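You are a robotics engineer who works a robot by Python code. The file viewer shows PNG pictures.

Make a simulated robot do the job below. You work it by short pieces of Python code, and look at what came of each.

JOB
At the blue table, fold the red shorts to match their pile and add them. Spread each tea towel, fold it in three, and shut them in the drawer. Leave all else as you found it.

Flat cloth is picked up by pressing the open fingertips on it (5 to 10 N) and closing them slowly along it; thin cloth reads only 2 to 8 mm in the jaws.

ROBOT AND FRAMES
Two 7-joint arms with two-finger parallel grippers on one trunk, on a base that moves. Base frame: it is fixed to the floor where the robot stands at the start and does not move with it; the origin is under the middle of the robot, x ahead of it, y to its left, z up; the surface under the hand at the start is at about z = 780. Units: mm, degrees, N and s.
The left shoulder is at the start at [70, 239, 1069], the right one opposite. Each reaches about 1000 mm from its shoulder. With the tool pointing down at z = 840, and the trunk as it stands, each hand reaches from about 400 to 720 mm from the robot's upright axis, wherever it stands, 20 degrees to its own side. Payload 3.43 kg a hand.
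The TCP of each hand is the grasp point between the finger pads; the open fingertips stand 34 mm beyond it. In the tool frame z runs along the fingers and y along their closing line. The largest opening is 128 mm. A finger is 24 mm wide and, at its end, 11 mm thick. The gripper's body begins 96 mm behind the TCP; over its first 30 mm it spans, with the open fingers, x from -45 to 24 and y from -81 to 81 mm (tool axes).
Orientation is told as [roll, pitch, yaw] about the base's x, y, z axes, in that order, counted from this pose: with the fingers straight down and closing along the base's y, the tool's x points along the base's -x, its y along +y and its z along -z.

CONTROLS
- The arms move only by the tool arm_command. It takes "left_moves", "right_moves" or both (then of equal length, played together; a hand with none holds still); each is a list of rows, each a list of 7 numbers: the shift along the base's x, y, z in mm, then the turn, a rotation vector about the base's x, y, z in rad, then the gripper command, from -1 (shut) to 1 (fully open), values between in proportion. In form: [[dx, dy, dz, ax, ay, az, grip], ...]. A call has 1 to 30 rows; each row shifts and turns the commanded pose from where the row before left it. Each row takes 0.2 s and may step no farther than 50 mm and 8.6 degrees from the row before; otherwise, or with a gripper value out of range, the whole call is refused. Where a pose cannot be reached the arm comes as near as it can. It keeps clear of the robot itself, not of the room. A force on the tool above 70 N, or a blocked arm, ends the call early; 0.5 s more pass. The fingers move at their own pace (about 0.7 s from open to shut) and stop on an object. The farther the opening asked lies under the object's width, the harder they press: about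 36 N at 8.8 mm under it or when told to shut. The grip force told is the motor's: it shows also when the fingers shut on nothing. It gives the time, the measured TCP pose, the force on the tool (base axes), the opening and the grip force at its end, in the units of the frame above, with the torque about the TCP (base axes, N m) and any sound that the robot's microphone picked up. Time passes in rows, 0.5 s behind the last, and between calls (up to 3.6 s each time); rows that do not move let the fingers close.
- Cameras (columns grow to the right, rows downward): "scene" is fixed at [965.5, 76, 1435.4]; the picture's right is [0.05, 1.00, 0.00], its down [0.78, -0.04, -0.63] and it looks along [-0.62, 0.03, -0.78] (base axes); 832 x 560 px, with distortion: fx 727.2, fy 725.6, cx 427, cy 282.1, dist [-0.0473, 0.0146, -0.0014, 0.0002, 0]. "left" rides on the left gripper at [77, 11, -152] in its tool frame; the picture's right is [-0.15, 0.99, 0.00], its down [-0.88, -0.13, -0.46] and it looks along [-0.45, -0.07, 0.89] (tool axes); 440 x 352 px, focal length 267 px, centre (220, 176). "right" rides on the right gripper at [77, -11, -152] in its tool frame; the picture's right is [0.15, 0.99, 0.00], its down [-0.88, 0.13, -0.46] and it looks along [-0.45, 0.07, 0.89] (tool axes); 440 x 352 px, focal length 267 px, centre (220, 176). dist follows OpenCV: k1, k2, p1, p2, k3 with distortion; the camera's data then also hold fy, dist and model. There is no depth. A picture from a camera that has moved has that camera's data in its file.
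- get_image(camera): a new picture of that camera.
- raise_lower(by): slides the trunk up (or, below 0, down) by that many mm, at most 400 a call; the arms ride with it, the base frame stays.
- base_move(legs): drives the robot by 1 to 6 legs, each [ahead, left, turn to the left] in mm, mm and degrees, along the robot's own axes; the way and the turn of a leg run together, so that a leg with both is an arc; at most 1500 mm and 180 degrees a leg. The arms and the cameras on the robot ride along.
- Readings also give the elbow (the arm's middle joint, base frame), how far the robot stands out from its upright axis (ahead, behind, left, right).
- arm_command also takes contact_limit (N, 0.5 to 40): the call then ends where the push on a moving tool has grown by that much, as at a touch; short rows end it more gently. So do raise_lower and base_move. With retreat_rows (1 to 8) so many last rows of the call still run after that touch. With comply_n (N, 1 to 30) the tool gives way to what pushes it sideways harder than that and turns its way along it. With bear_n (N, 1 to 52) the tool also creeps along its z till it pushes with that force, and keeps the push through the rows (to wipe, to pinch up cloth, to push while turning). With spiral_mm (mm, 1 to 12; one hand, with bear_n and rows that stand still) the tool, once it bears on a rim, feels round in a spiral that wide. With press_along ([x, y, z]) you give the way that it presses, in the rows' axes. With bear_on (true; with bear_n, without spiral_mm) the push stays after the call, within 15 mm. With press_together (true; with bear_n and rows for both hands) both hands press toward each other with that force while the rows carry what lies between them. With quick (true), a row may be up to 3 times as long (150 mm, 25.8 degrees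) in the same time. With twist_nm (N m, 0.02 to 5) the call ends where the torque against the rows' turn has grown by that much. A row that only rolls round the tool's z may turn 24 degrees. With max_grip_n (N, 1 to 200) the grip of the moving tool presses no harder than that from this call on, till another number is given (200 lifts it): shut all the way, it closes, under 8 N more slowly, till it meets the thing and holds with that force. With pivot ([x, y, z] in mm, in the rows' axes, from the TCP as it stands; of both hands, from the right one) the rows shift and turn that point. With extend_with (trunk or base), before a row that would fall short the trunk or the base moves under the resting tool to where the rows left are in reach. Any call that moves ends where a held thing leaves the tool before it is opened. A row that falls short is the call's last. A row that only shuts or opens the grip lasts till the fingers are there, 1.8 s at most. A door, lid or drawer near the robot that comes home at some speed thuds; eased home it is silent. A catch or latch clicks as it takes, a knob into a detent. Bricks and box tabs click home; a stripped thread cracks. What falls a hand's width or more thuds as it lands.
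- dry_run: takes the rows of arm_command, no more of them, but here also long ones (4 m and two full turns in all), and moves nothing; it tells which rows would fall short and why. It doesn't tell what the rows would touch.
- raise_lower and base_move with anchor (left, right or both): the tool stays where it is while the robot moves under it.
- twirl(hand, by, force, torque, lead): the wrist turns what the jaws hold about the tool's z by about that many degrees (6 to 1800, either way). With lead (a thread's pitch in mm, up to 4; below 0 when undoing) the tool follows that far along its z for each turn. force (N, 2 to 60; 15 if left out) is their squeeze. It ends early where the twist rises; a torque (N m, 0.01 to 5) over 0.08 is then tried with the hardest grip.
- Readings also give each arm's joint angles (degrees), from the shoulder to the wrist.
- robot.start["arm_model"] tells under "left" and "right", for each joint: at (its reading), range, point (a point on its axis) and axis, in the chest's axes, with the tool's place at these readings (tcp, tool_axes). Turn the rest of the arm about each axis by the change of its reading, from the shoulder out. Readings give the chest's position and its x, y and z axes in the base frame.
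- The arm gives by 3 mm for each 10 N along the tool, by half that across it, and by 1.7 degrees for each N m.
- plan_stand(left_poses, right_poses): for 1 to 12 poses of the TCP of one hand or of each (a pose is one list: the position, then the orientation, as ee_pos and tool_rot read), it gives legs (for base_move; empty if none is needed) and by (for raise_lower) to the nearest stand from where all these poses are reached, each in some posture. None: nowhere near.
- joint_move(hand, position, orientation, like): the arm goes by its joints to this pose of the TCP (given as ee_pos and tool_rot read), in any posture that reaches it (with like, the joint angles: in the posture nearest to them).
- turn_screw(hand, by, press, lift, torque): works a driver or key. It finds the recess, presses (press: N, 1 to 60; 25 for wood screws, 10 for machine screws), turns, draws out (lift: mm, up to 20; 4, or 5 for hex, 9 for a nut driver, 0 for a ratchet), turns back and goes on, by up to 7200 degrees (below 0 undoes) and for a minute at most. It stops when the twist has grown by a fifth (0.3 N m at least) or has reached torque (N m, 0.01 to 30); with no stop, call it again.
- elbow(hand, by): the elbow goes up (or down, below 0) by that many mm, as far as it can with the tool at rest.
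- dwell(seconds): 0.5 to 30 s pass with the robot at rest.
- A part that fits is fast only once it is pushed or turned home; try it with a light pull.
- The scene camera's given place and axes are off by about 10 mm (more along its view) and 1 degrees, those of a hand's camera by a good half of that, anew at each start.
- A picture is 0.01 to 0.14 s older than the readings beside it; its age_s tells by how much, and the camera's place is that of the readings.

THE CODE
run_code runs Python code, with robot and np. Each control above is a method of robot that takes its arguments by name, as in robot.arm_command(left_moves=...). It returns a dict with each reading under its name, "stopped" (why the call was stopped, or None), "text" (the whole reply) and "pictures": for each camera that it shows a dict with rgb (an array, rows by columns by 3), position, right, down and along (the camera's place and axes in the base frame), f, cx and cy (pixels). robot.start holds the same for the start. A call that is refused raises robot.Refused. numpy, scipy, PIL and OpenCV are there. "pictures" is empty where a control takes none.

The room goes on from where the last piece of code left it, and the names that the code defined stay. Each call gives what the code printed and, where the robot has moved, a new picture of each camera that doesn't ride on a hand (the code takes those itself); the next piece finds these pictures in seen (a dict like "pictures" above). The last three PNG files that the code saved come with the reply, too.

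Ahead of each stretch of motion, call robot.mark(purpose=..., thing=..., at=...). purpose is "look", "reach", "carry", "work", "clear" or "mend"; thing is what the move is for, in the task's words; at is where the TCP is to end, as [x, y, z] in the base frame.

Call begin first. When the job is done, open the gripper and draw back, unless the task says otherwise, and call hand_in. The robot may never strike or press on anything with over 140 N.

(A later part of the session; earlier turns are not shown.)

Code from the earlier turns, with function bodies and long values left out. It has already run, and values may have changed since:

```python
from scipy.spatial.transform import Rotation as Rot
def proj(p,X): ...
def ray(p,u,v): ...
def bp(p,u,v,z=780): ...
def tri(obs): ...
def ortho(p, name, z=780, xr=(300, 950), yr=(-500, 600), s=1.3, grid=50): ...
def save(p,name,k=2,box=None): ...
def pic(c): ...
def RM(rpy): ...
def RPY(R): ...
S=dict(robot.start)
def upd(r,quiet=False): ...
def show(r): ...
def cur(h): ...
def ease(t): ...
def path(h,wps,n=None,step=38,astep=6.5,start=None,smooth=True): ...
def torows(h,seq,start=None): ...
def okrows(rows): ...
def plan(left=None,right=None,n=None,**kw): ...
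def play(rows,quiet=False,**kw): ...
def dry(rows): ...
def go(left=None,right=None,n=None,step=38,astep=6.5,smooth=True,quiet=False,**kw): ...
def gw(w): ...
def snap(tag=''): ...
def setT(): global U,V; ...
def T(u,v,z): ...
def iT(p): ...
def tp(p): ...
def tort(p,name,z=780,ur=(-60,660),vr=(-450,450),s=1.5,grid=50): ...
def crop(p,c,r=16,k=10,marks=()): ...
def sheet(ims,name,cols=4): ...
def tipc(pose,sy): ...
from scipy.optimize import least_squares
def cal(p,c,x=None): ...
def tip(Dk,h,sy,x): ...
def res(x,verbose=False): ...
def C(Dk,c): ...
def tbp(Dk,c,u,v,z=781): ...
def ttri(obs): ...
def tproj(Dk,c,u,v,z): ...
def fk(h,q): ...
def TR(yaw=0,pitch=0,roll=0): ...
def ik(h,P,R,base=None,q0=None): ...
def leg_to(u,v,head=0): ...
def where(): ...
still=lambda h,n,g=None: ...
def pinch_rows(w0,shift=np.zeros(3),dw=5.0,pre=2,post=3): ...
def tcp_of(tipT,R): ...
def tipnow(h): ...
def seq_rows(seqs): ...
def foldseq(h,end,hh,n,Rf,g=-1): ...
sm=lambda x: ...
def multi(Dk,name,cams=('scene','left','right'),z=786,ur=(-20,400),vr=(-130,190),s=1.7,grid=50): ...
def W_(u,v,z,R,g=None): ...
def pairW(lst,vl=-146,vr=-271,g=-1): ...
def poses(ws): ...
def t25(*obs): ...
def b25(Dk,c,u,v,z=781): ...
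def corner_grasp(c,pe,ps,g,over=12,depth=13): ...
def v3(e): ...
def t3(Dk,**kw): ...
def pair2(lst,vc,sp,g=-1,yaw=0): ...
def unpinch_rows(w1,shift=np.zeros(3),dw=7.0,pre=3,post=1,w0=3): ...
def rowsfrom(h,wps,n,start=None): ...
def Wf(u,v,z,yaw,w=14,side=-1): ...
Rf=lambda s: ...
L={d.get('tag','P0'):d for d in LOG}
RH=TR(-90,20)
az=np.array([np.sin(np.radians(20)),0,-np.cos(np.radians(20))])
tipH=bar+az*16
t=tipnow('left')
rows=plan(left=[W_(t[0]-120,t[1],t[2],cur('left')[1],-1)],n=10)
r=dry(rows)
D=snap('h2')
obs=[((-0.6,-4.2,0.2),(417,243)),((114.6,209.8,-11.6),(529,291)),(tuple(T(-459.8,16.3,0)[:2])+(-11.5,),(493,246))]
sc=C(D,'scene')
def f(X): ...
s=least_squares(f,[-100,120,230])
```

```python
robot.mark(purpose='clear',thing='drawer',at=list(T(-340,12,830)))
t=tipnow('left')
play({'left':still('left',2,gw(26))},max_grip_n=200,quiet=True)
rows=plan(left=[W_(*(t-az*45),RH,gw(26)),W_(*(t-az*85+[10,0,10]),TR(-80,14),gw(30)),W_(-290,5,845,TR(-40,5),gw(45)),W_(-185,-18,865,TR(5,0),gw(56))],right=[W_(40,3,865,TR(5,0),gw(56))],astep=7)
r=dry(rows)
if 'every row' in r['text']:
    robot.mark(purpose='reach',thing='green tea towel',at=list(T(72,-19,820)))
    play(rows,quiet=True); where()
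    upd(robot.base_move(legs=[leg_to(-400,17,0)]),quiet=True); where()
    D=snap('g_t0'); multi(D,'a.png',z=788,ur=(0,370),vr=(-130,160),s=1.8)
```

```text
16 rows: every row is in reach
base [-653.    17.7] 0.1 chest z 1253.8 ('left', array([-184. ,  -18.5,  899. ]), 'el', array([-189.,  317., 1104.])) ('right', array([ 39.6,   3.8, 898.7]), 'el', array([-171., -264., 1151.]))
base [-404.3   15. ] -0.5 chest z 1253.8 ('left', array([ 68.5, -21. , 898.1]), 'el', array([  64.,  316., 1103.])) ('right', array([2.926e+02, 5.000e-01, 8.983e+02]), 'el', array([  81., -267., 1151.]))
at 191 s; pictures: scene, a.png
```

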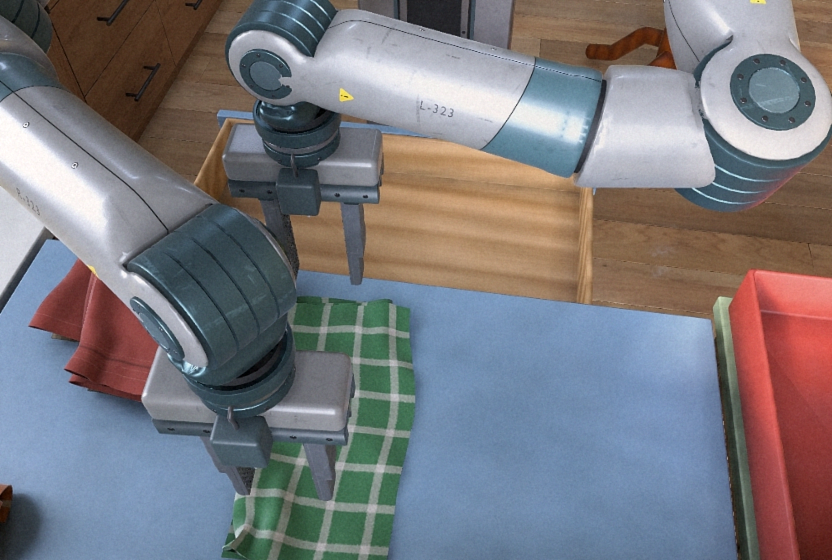

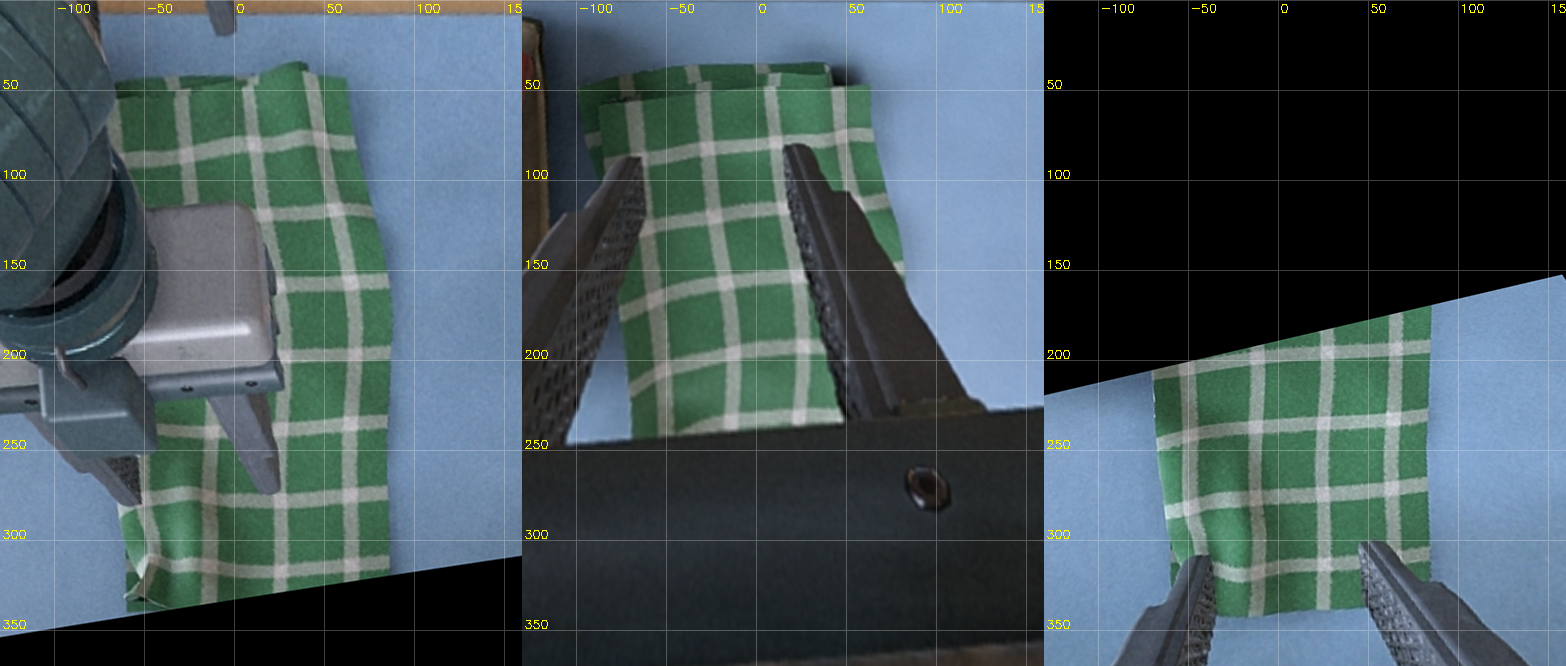

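```python
go(left=[W_(72,-19,810,TR(5),gw(56)),W_(72,-19,786.5,TR(5))],right=[W_(293,5,810,TR(3),gw(56)),W_(293,5,787,TR(3))],n=5,quiet=True)
r=play({'left':pinch_rows(56,pre=5,post=3),'right':pinch_rows(56,pre=5,post=3)},bear_n=8); where()
robot.mark(purpose='carry',thing='green tea towel',at=list(T(-245,178,722)))
if min(S['left_gripper_width'],S['right_gripper_width'])>3:
    go(left=[W_(74,-19,850,TR(5),-1)],right=[W_(291,5,850,TR(3),-1)],n=5); where()
D=snap('g_t1'); save(D['left'],'l.png',2); save(D['right'],'r.png',2)
```

```text
t 197.4 stopped: None
left [501.1   1.7 817.2] [-0.3  0.1 -6.6] F [-0.8  0.4  8.4] w 11.1 gf 36.1 q [ 62.  13. -88. 104.  63. -92.  96.] el [542.0, 339.0, 1058.0]
right [722.5 -18.9 817.4] [ 0.2 -0.2 -8.7] F [ 0.6 -0.3  8.3] w 10.9 gf 32.7 q [ 69.   7. -83.  62.  70. -83.  51.] el [452.0, -221.0, 1105.0]
  > left joints allow a turn about the tool's z of: [280.0, -90.0]
  > right joints allow a turn about the tool's z of: [140.0, -220.0]
base [-404.3   15. ] -0.5 chest z 1253.9 ('left', array([ 71.4, -19.1, 817.2]), 'el', array([  43.,  319., 1058.])) ('right', array([292.4,   5.6, 817.4]), 'el', array([  68., -247., 1105.]))
t 198.9 stopped: None
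left [504.3   1.2 881.3] [ 0.3  0.1 -6.6] F [ 0.4 -0.1 -0.5] w 10.3 gf 35.7 q [ 67.  13. -84. 108.  68. -97.  98.] el [557.0, 333.0, 1090.0]
right [720.7 -20.  880.4] [ 0.1  0.  -8.6] F [ 0.6 -0.3  0. ] w 10.7 gf 32.0 q [ 73.   9. -81.  68.  72. -89.  54.] el [457.0, -237.0, 1134.0]
  > left joints allow a turn about the tool's z of: [270.0, -80.0]
  > right joints allow a turn about the tool's z of: [120.0, -220.0]
base [-404.3   15. ] -0.5 chest z 1253.8 ('left', array([ 74.6, -19. , 881.3]), 'el', array([  59.,  317., 1090.])) ('right', array([290.8,   4.1, 880.4]), 'el', array([  77., -262., 1134.]))
at 199 s; pictures: scene, l.png, r.png
```

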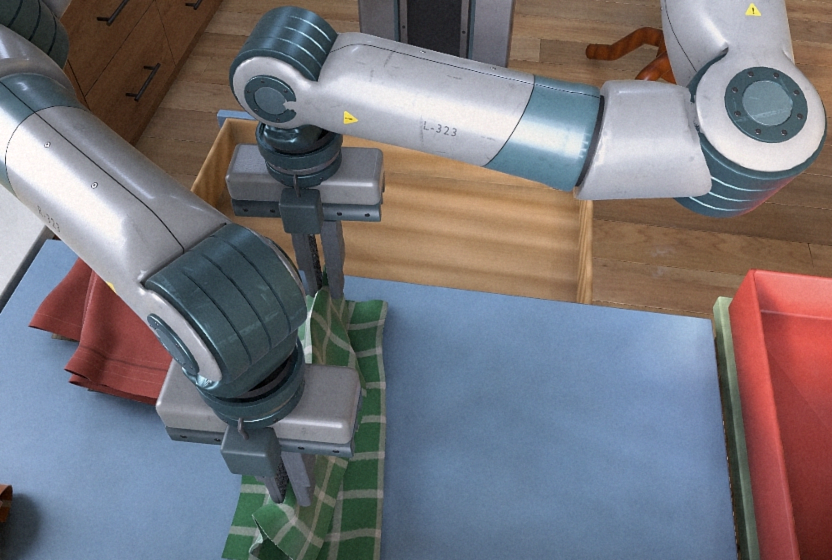

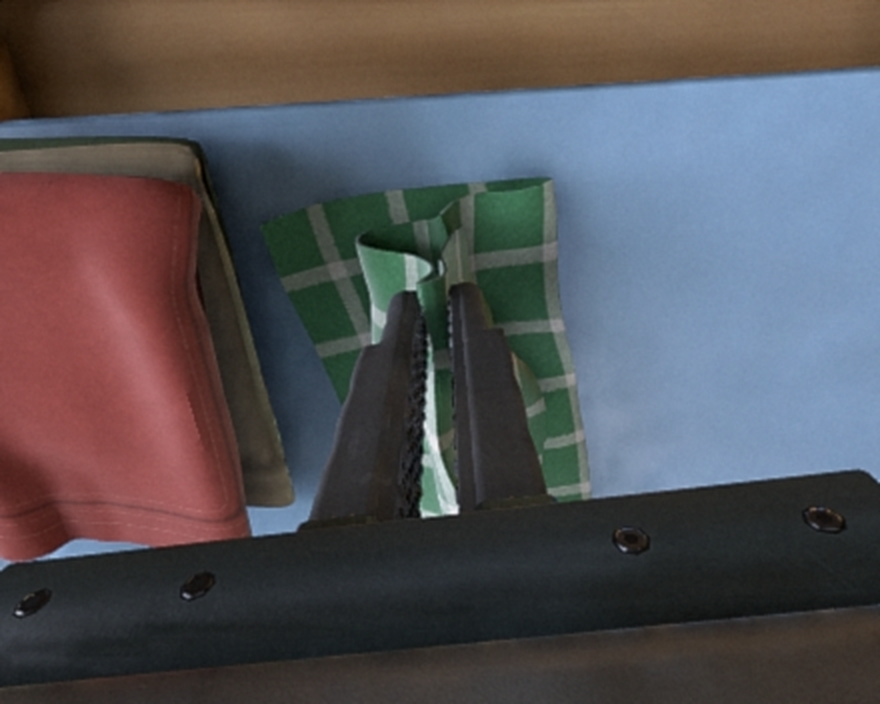

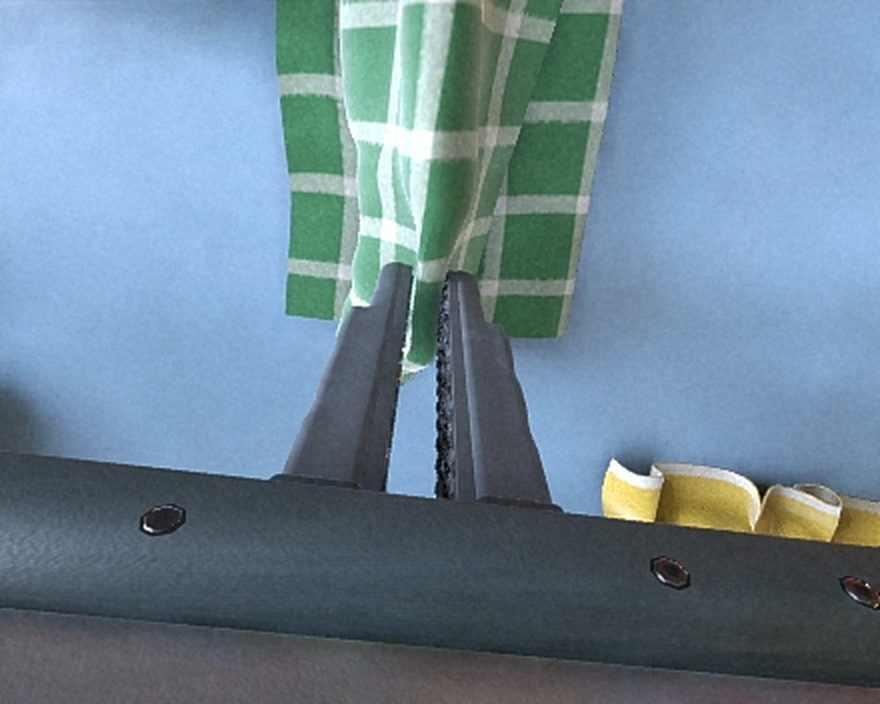

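```python
save(D['scene'],'a.png',4,(200,270,420,560)); save(D['left'],'l.png',6,(120,70,320,270)); save(D['right'],'r.png',6,(120,0,320,200))
```

```text
at 199 s; pictures: a.png, l.png, r.png
```

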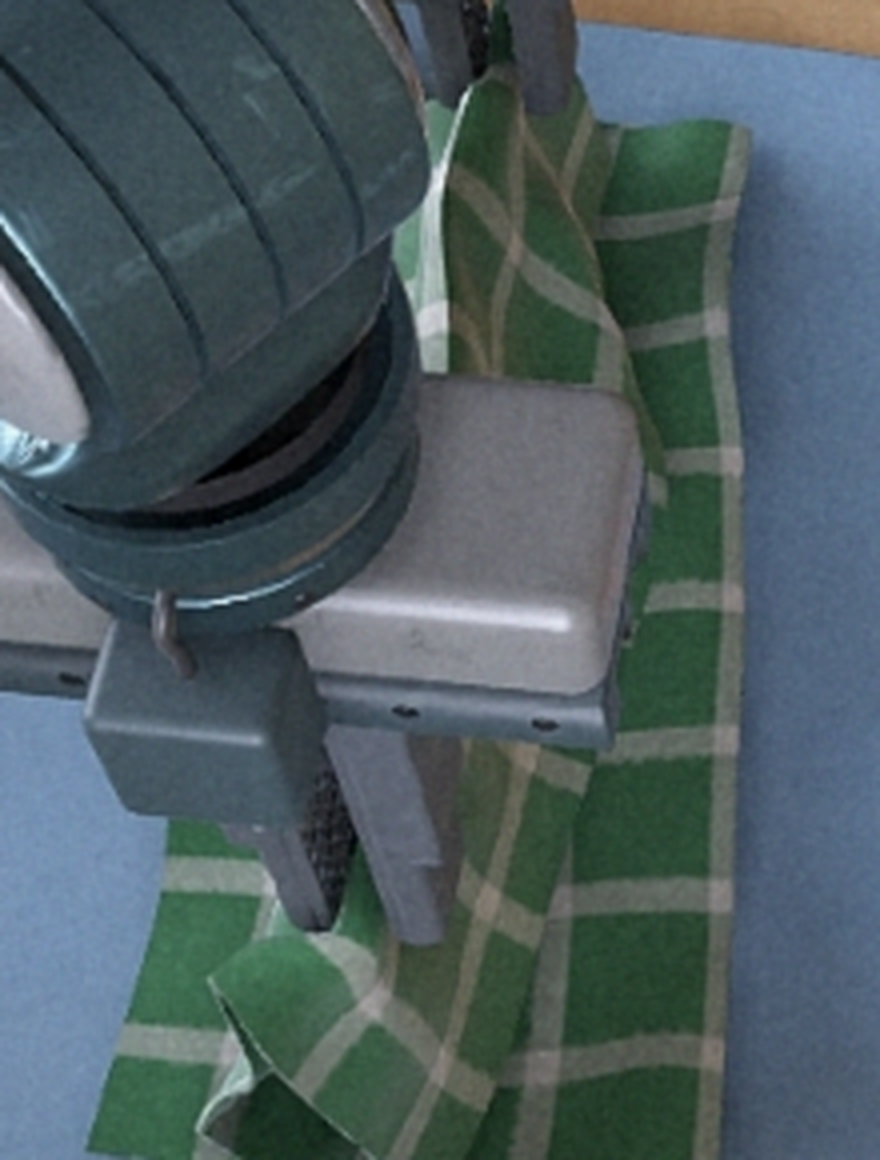

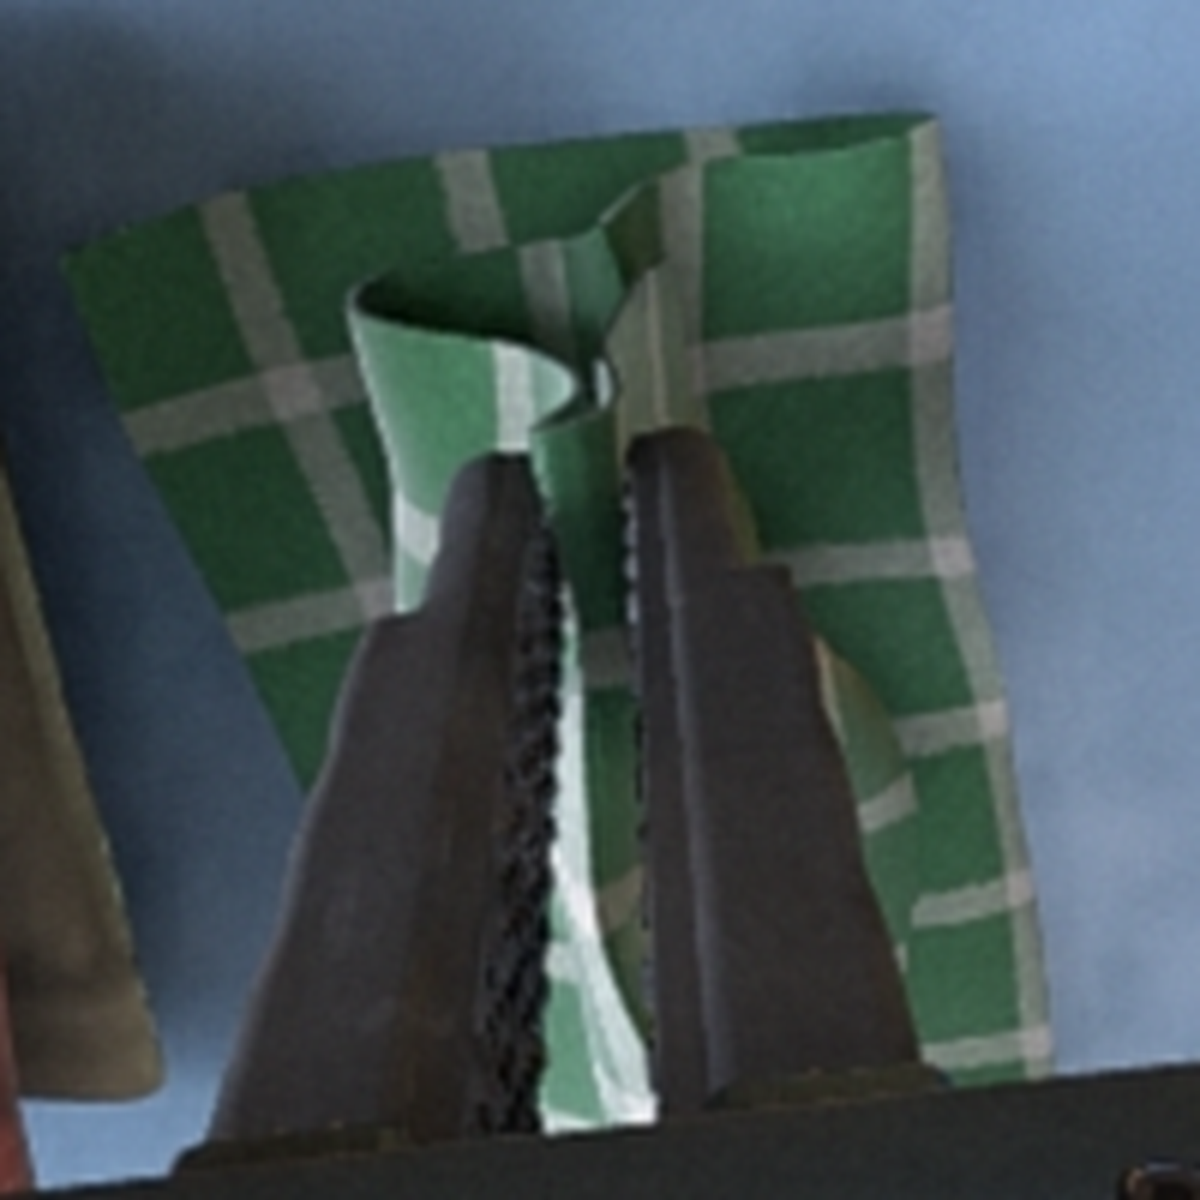

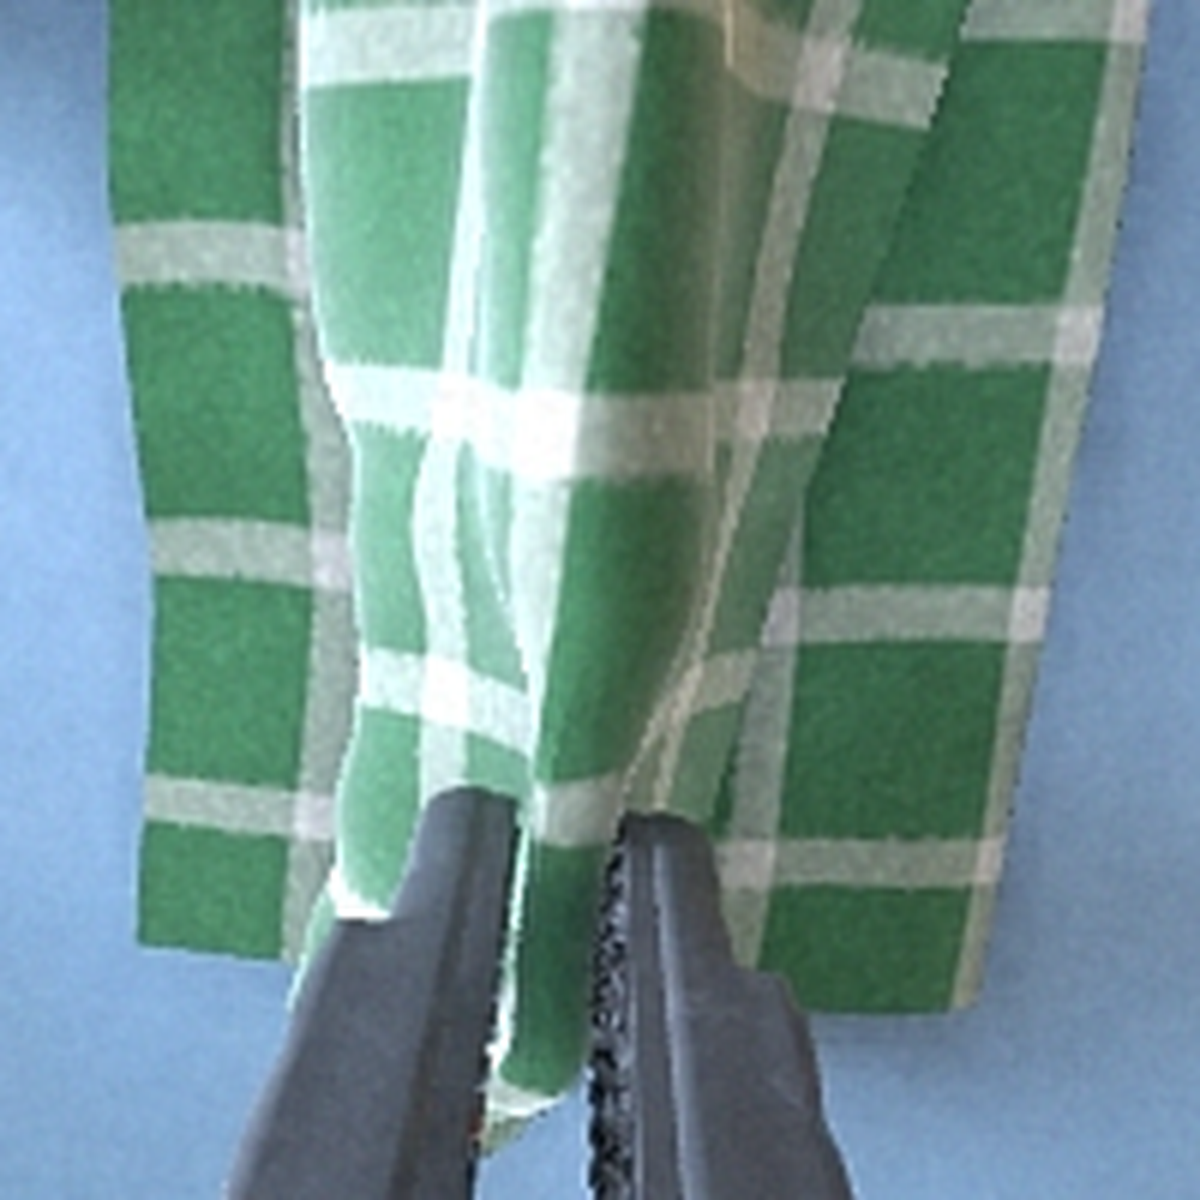

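```python
robot.mark(purpose='mend',thing='green tea towel',at=list(T(72,-19,820)))
go(left=[W_(73,-26,830,TR(5),-1),W_(72,-42,802,TR(5)),W_(72,-43,786.5,TR(5))],right=[W_(292,-2,830,TR(3),-1),W_(293,-18,802,TR(3)),W_(293,-19,787,TR(3))],n=8); where()
D=snap('g_t2'); save(D['left'],'l.png',2); save(D['right'],'r.png',2)
```

```text
t 201.2 stopped: None
left [496.5 -21.8 820.3] [-0.1 -0.3 -7.1] F [ 0.4 -0.2  0. ] w 10.3 gf 35.0 q [ 63.  10. -89. 102.  62. -92.  96.] el [541.0, 314.0, 1060.0]
right [718.5 -43.2 821.4] [-0.4  0.  -8.6] F [-0.7 -0.1  3.1] w 10.7 gf 31.9 q [ 69.  10. -83.  64.  70. -84.  51.] el [446.0, -241.0, 1108.0]
  > left joints allow a turn about the tool's z of: [280.0, -90.0]
  > right joints allow a turn about the tool's z of: [140.0, -220.0]
base [-404.3   15. ] -0.5 chest z 1254.5 ('left', array([ 71.6, -43.1, 820.3]), 'el', array([  47.,  295., 1060.])) ('right', array([293.4, -19. , 821.4]), 'el', array([  67., -268., 1108.]))
at 201 s; pictures: scene, l.png, r.png
```

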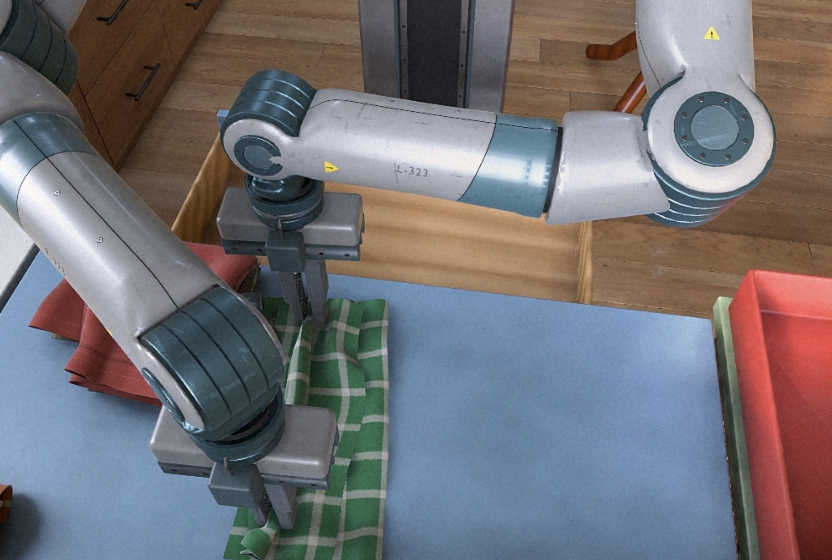

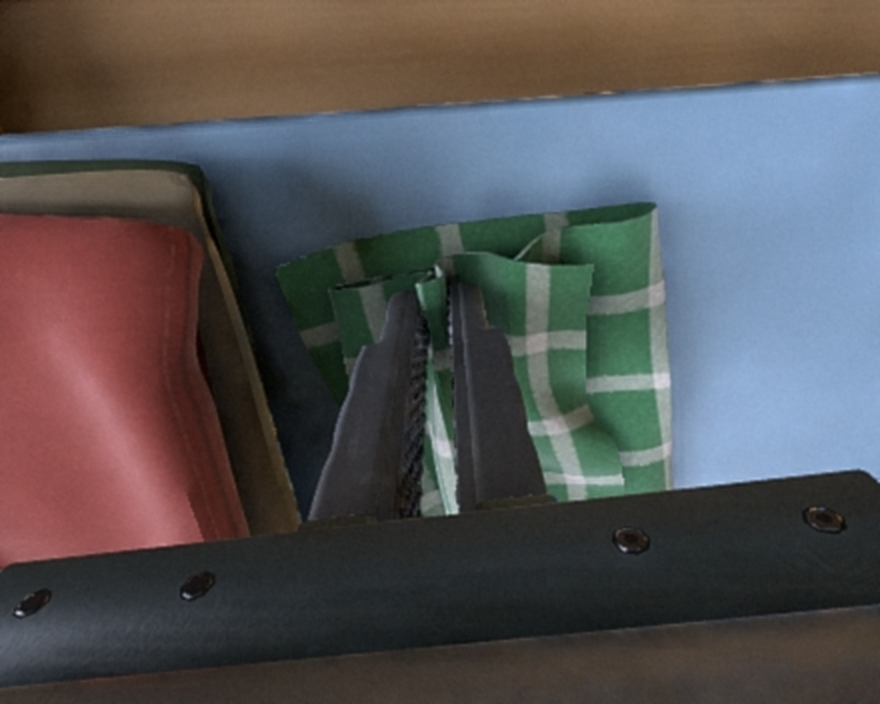

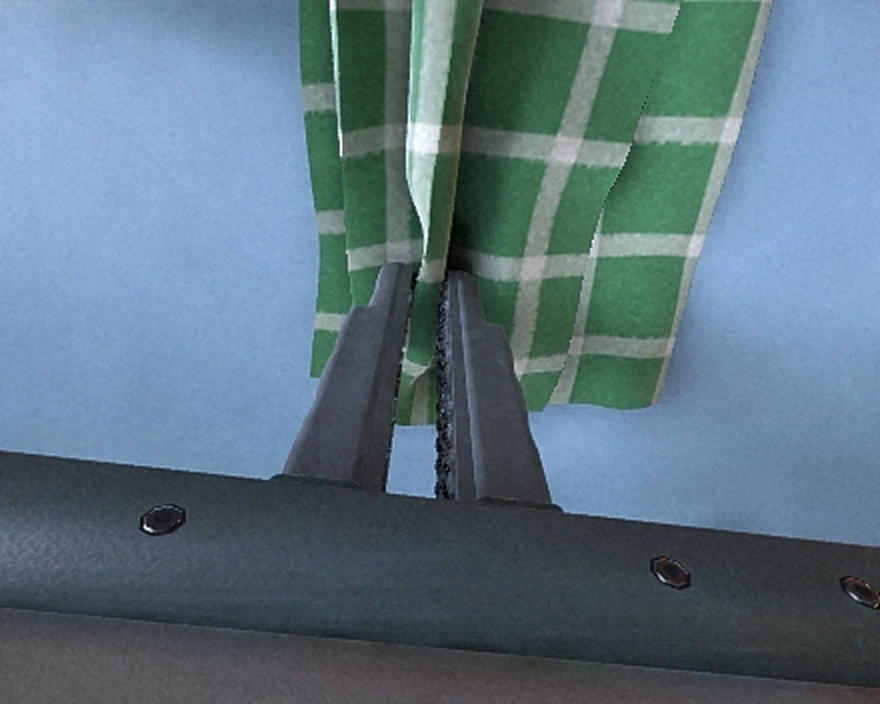

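```python
r=play({'left':unpinch_rows(64,19*V,w0=10,pre=3),'right':unpinch_rows(64,20*V,w0=10,pre=3)},bear_n=3); where()
D=snap('g_t3'); save(D['left'],'l.png',2); save(D['right'],'r.png',2); multi(D,'a.png',z=785,ur=(0,370),vr=(-130,160),s=1.8)
```

```text
t 204.1 stopped: None
left [500.1  -3.3 819.2] [-0.2 -0.1 -7. ] F [ 0.4 -0.3 -0.5] w 64.1 gf 0.0 q [ 62.  12. -88. 104.  62. -92.  96.] el [542.0, 334.0, 1059.0]
right [722.  -23.8 817.9] [-0.3 -0.1 -8.6] F [0.6 0.1 2.2] w 63.6 gf 0.0 q [ 69.   8. -83.  62.  70. -84.  51.] el [451.0, -224.0, 1106.0]
  > left joints allow a turn about the tool's z of: [280.0, -90.0]
  > right joints allow a turn about the tool's z of: [140.0, -220.0]
base [-404.3   15. ] -0.5 chest z 1254.4 ('left', array([ 71.4, -24.2, 819.2]), 'el', array([  44.,  315., 1059.])) ('right', array([2.929e+02, 7.000e-01, 8.179e+02]), 'el', array([  68., -250., 1106.]))
at 204 s; pictures: scene, l.png, r.png, a.png
```

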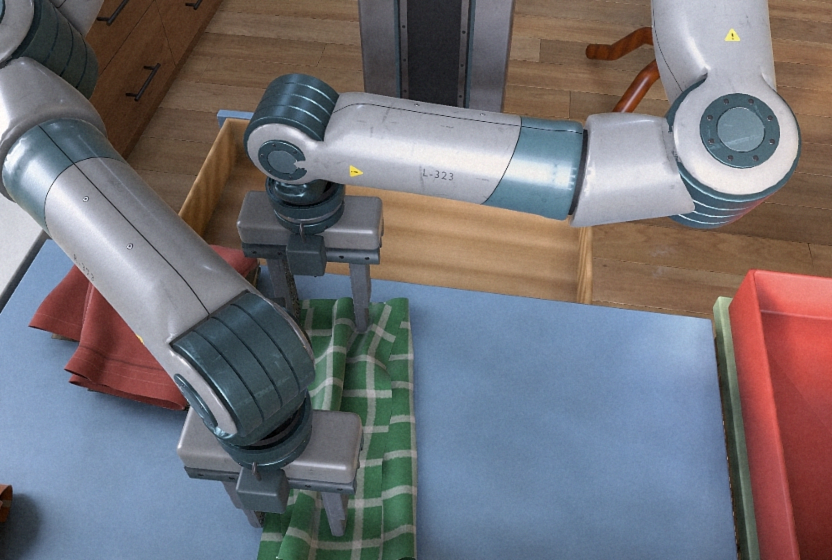

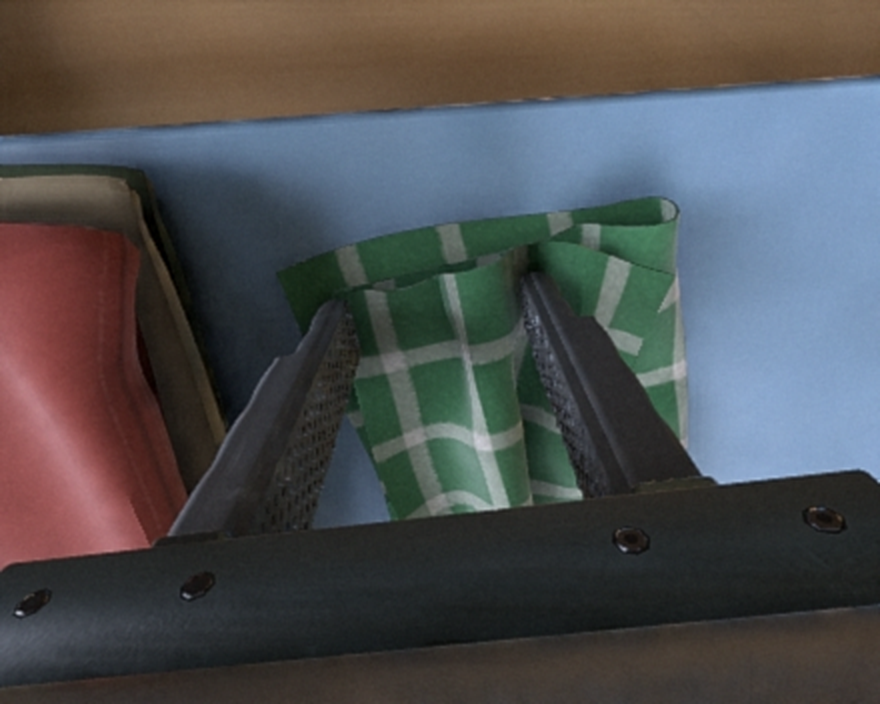

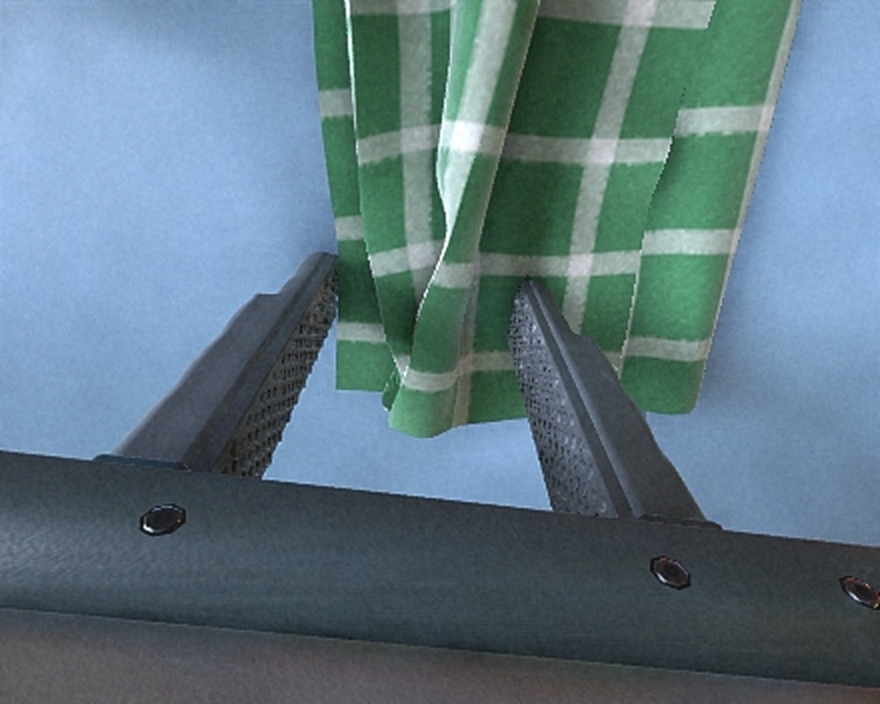

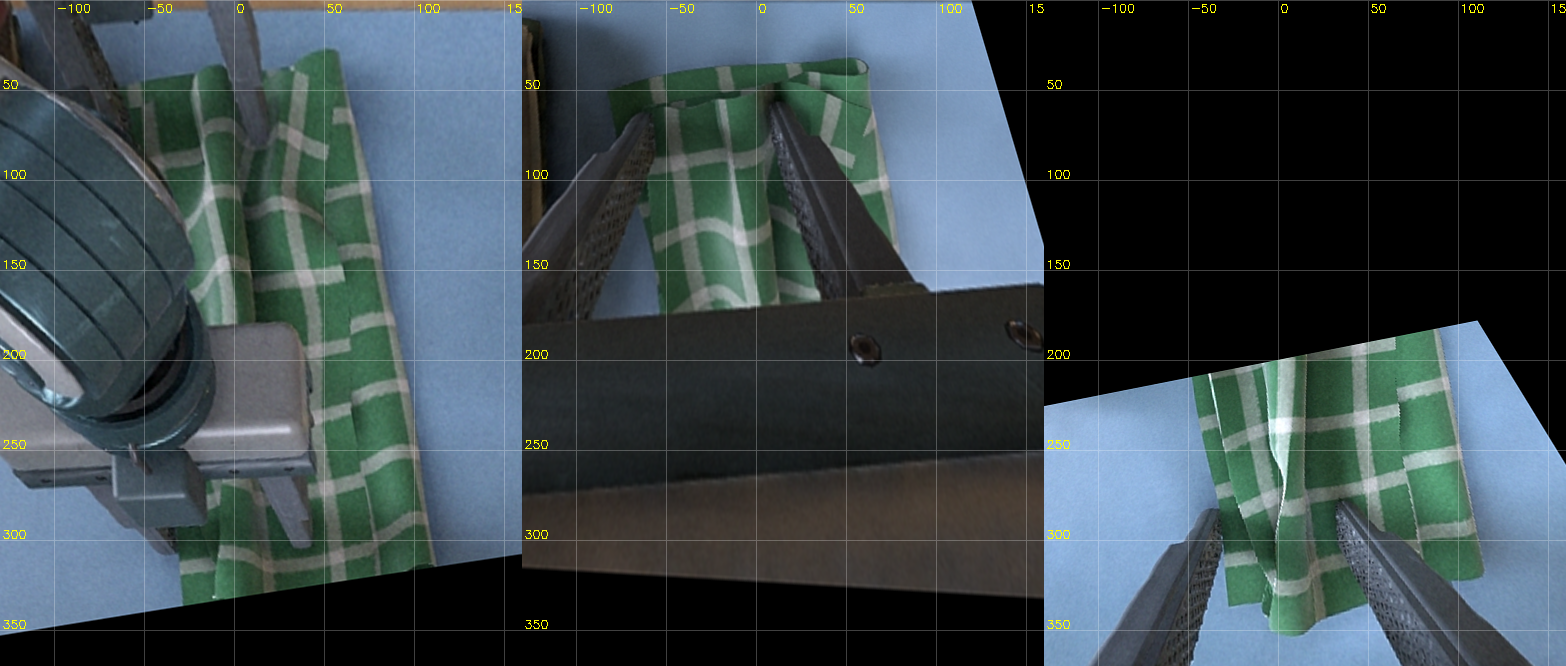

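```python
tl,tr=tipnow('left'),tipnow('right')
go(left=[W_(tl[0],tl[1],803,TR(6),gw(64)),W_(88,-10,806,TR(8),gw(62)),W_(88,-10,786,TR(8))],right=[W_(tr[0],tr[1],808,TR(4),gw(64)),W_(258,12,812,TR(9),gw(48)),W_(258,11,800,TR(9),gw(48)),W_(258,11,786,TR(9))],n=8,quiet=True)
M0={h:np.array(S[h+'_moment']) for h in('left','right')}; print(M0,S['left_force'],S['right_force'])
r=play({'left':still('left',7),'right':still('right',7)},bear_n=9); where()
for h in('left','right'): print(h,'moment about u',np.array(S[h+'_moment'])@U, S[h+'_moment'])
D=snap('g_t4'); save(D['left'],'l.png',2); save(D['right'],'r.png',2)
```

```text
{'left': array([0.01, 0.06, 0.03]), 'right': array([-0.04,  0.03,  0.01])} [0.3, -0.1, 0.4] [0.2, 0.2, 1.0]
t 208.0 stopped: None
left [519.1   7.6 816.9] [ 0.  -0.2 -3.6] F [0.5 2.3 9.5] w 61.1 gf 0.0 q [ 62.  14. -87. 103.  62. -92.  96.] el [542.0, 345.0, 1058.0]
right [690.1  -6.6 817.4] [-0.1  0.2 -2.9] F [-0.9 -0.5  9.4] w 47.7 gf 0.0 q [ 68.  10. -83.  70.  68. -85.  51.] el [443.0, -236.0, 1096.0]
  > left joints allow a turn about the tool's z of: [280.0, -90.0]
  > right joints allow a turn about the tool's z of: [140.0, -220.0]
base [-404.3   15. ] -0.5 chest z 1254.5 ('left', array([ 87.8,  -9.7, 816.9]), 'el', array([  42.,  325., 1058.])) ('right', array([258.1,  11. , 817.4]), 'el', array([  63., -264., 1096.]))
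left moment about u -0.135757593856698 [-0.12, 0.09, 0.0]
right moment about u -0.11246452839874041 [-0.09, 0.12, 0.01]
at 208 s; pictures: scene, l.png, r.png
```

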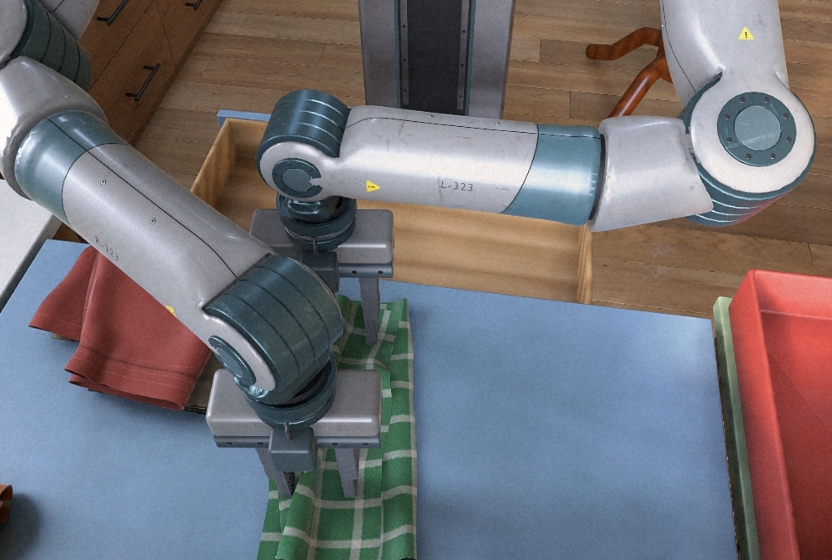

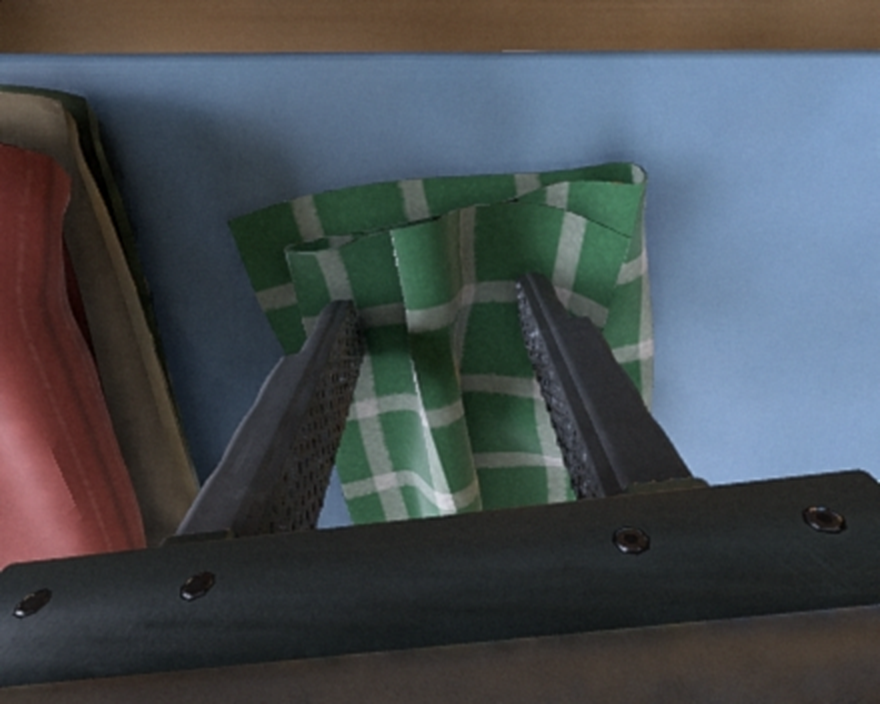

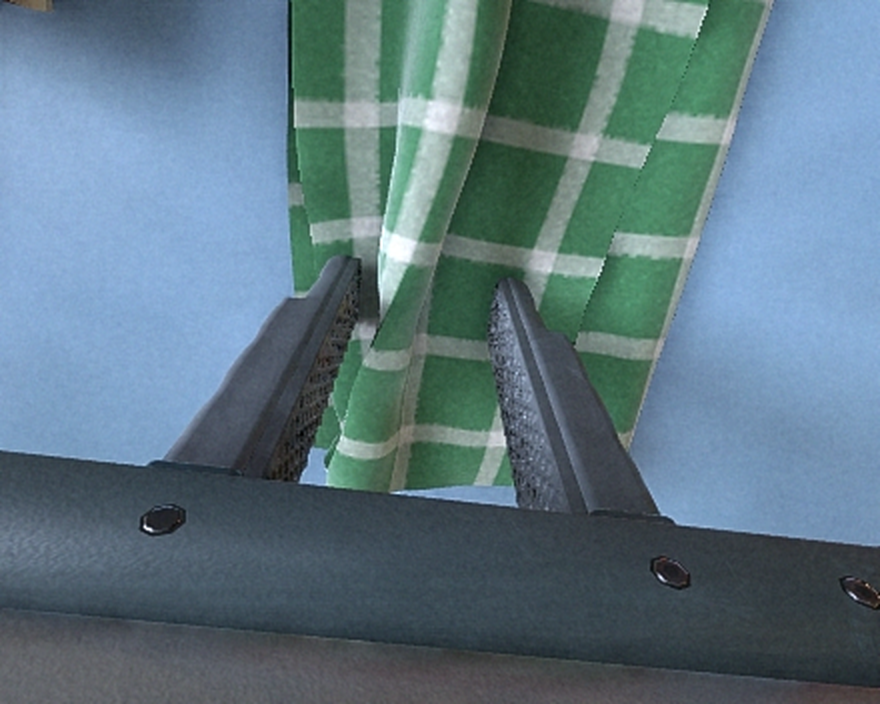

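```python
def spread_rows(w0,w1,shift,n=6):
    return [[*map(float,np.asarray(shift)/n),0,0,0,gw(w0+(w1-w0)*(i+1)/n)] for i in range(n)]+[[0,0,0,0,0,0,gw(w1)]]
e=v3([-np.sin(np.radians(8.5)),np.cos(np.radians(8.5))])
r=play({'left':spread_rows(62,90,13*e),'right':spread_rows(48,92,20*e)},bear_n=9); where()
D=snap('g_t5'); save(D['left'],'l.png',2); save(D['right'],'r.png',2); multi(D,'a.png',z=785,ur=(0,370),vr=(-130,160),s=1.8)
```

```text
t 209.8 stopped: None
left [519.8  19.6 817. ] [-0.2 -0.3 -3.6] F [ 0.5 -1.9  7.7] w 89.6 gf 0.0 q [ 62.  16. -87. 104.  62. -92.  96.] el [542.0, 359.0, 1058.0]
right [691.2  12.2 817.4] [ 0.   0.1 -3. ] F [ 0.2 -2.3  9. ] w 91.7 gf 0.1 q [ 68.   8. -83.  69.  68. -85.  52.] el [447.0, -221.0, 1095.0]
  > left joints allow a turn about the tool's z of: [280.0, -90.0]
  > right joints allow a turn about the tool's z of: [140.0, -220.0]
base [-404.3   15. ] -0.5 chest z 1254.5 ('left', array([ 86.1,   2.2, 817. ]), 'el', array([  39.,  339., 1058.])) ('right', array([255.4,  29.7, 817.4]), 'el', array([  64., -248., 1095.]))
at 210 s; pictures: scene, l.png, r.png, a.png
```

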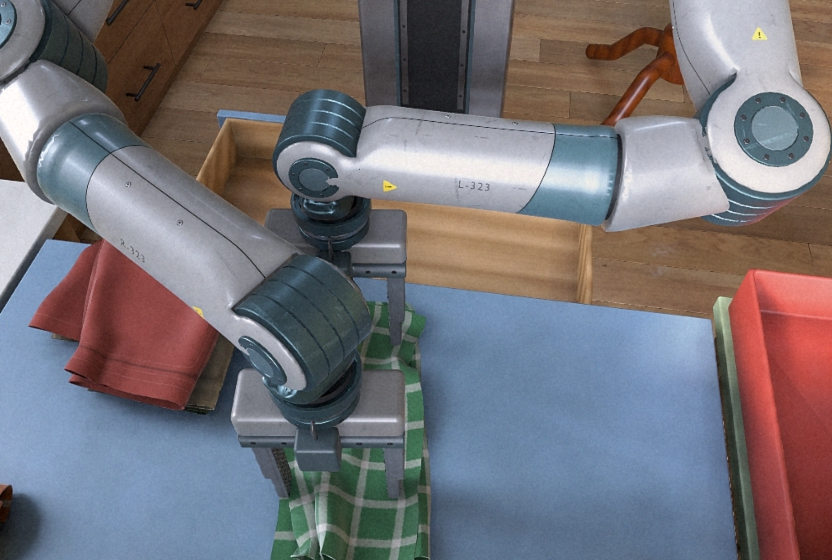

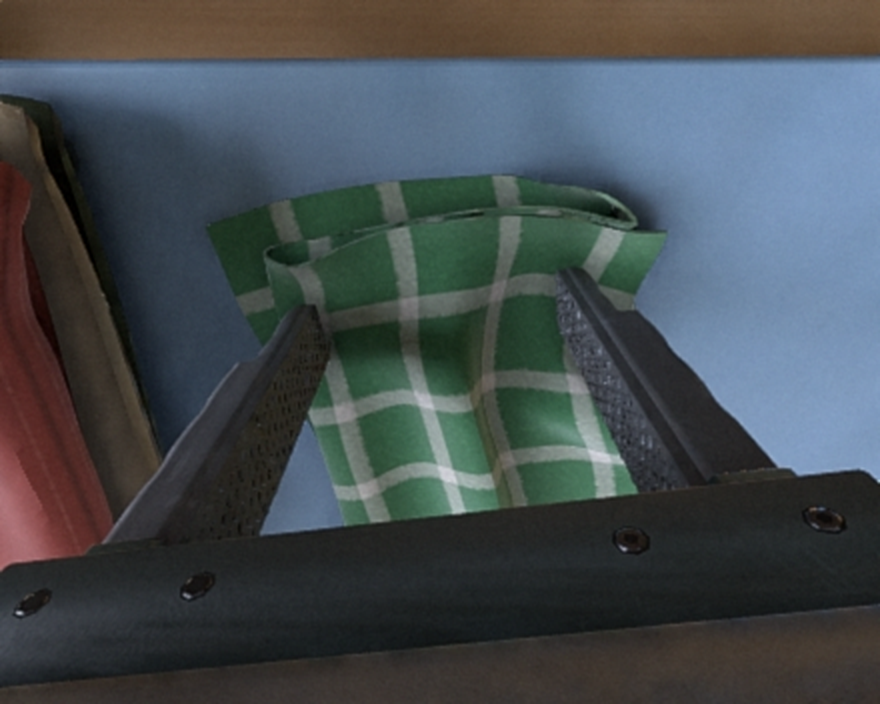

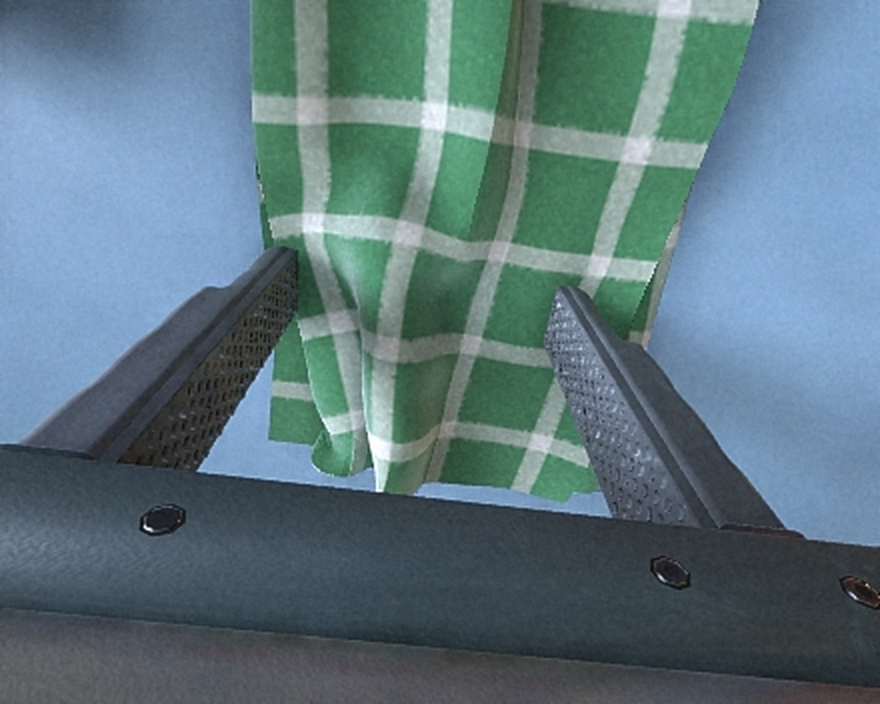

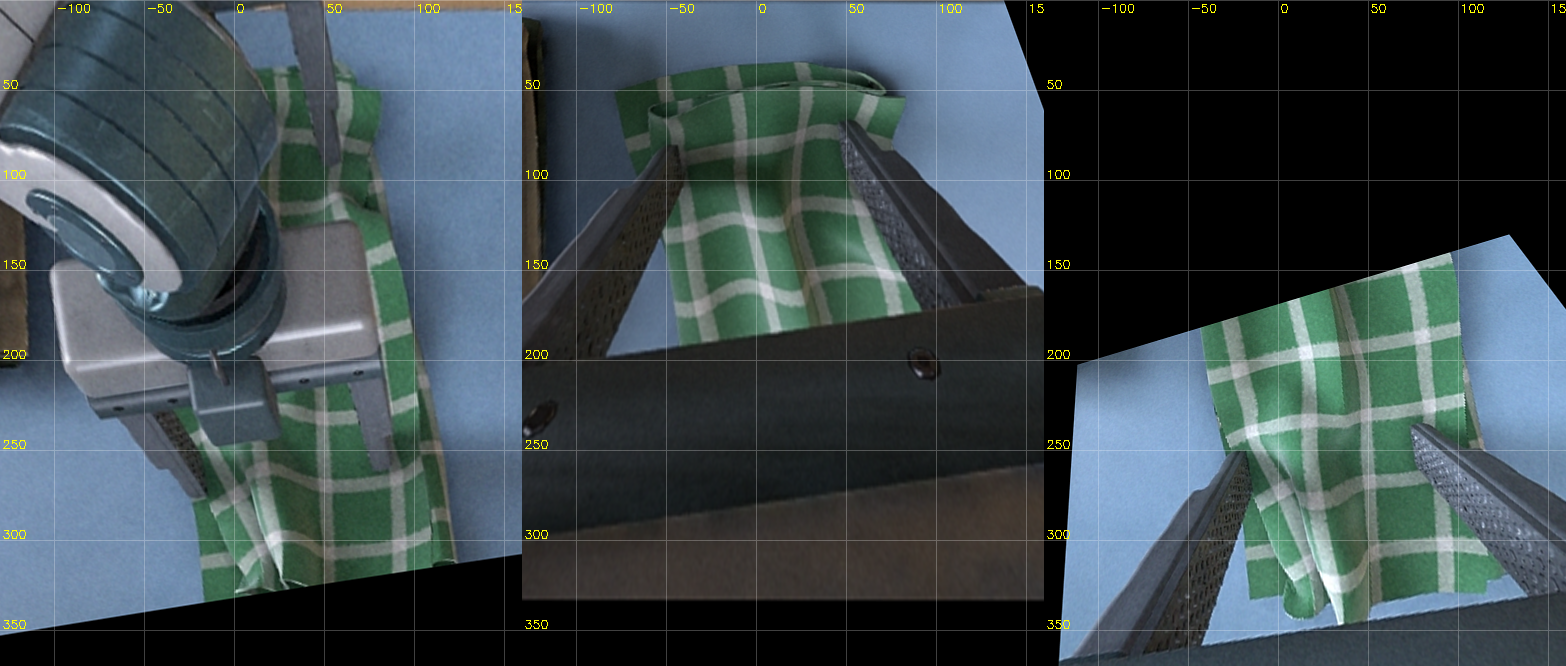

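```python
robot.mark(purpose='carry',thing='green tea towel',at=list(T(6,-18,817)))
zl,zr=tipnow('left')[2],tipnow('right')[2]
rows=plan(left=[W_(7,-18,zl,TR(-1),gw(90))],right=[W_(178,-17,zr,TR(0),gw(92))],n=9)
r=dry(rows)
if 'every row' in r['text']:
    play(rows,bear_n=7); where()
    D=snap('g_t6'); save(D['left'],'l.png',2); save(D['right'],'r.png',2)
```

```text
9 rows: every row is in reach
t 212.2 stopped: None
left [439.5  16.6 817. ] [  0.2  -0.2 -12.4] F [1.3 0.3 6.5] w 89.7 gf 0.0 q [ 60.  13. -90. 114.  60. -96.  99.] el [532.0, 341.0, 1039.0]
right [607.  -16.4 817.5] [  0.2   0.  -11.5] F [1.7 0.9 6.5] w 91.8 gf 0.0 q [ 64.  18. -82.  91.  65. -89.  71.] el [409.0, -293.0, 1072.0]
  > left joints allow a turn about the tool's z of: [290.0, -90.0]
  > right joints allow a turn about the tool's z of: [120.0, -250.0]
base [-404.3   15. ] -0.5 chest z 1254.4 ('left', array([  8. , -17.1, 817. ]), 'el', array([  33.,  319., 1039.])) ('right', array([178.8, -15.4, 817.5]), 'el', array([  41., -326., 1072.]))
at 212 s; pictures: scene, l.png, r.png
```

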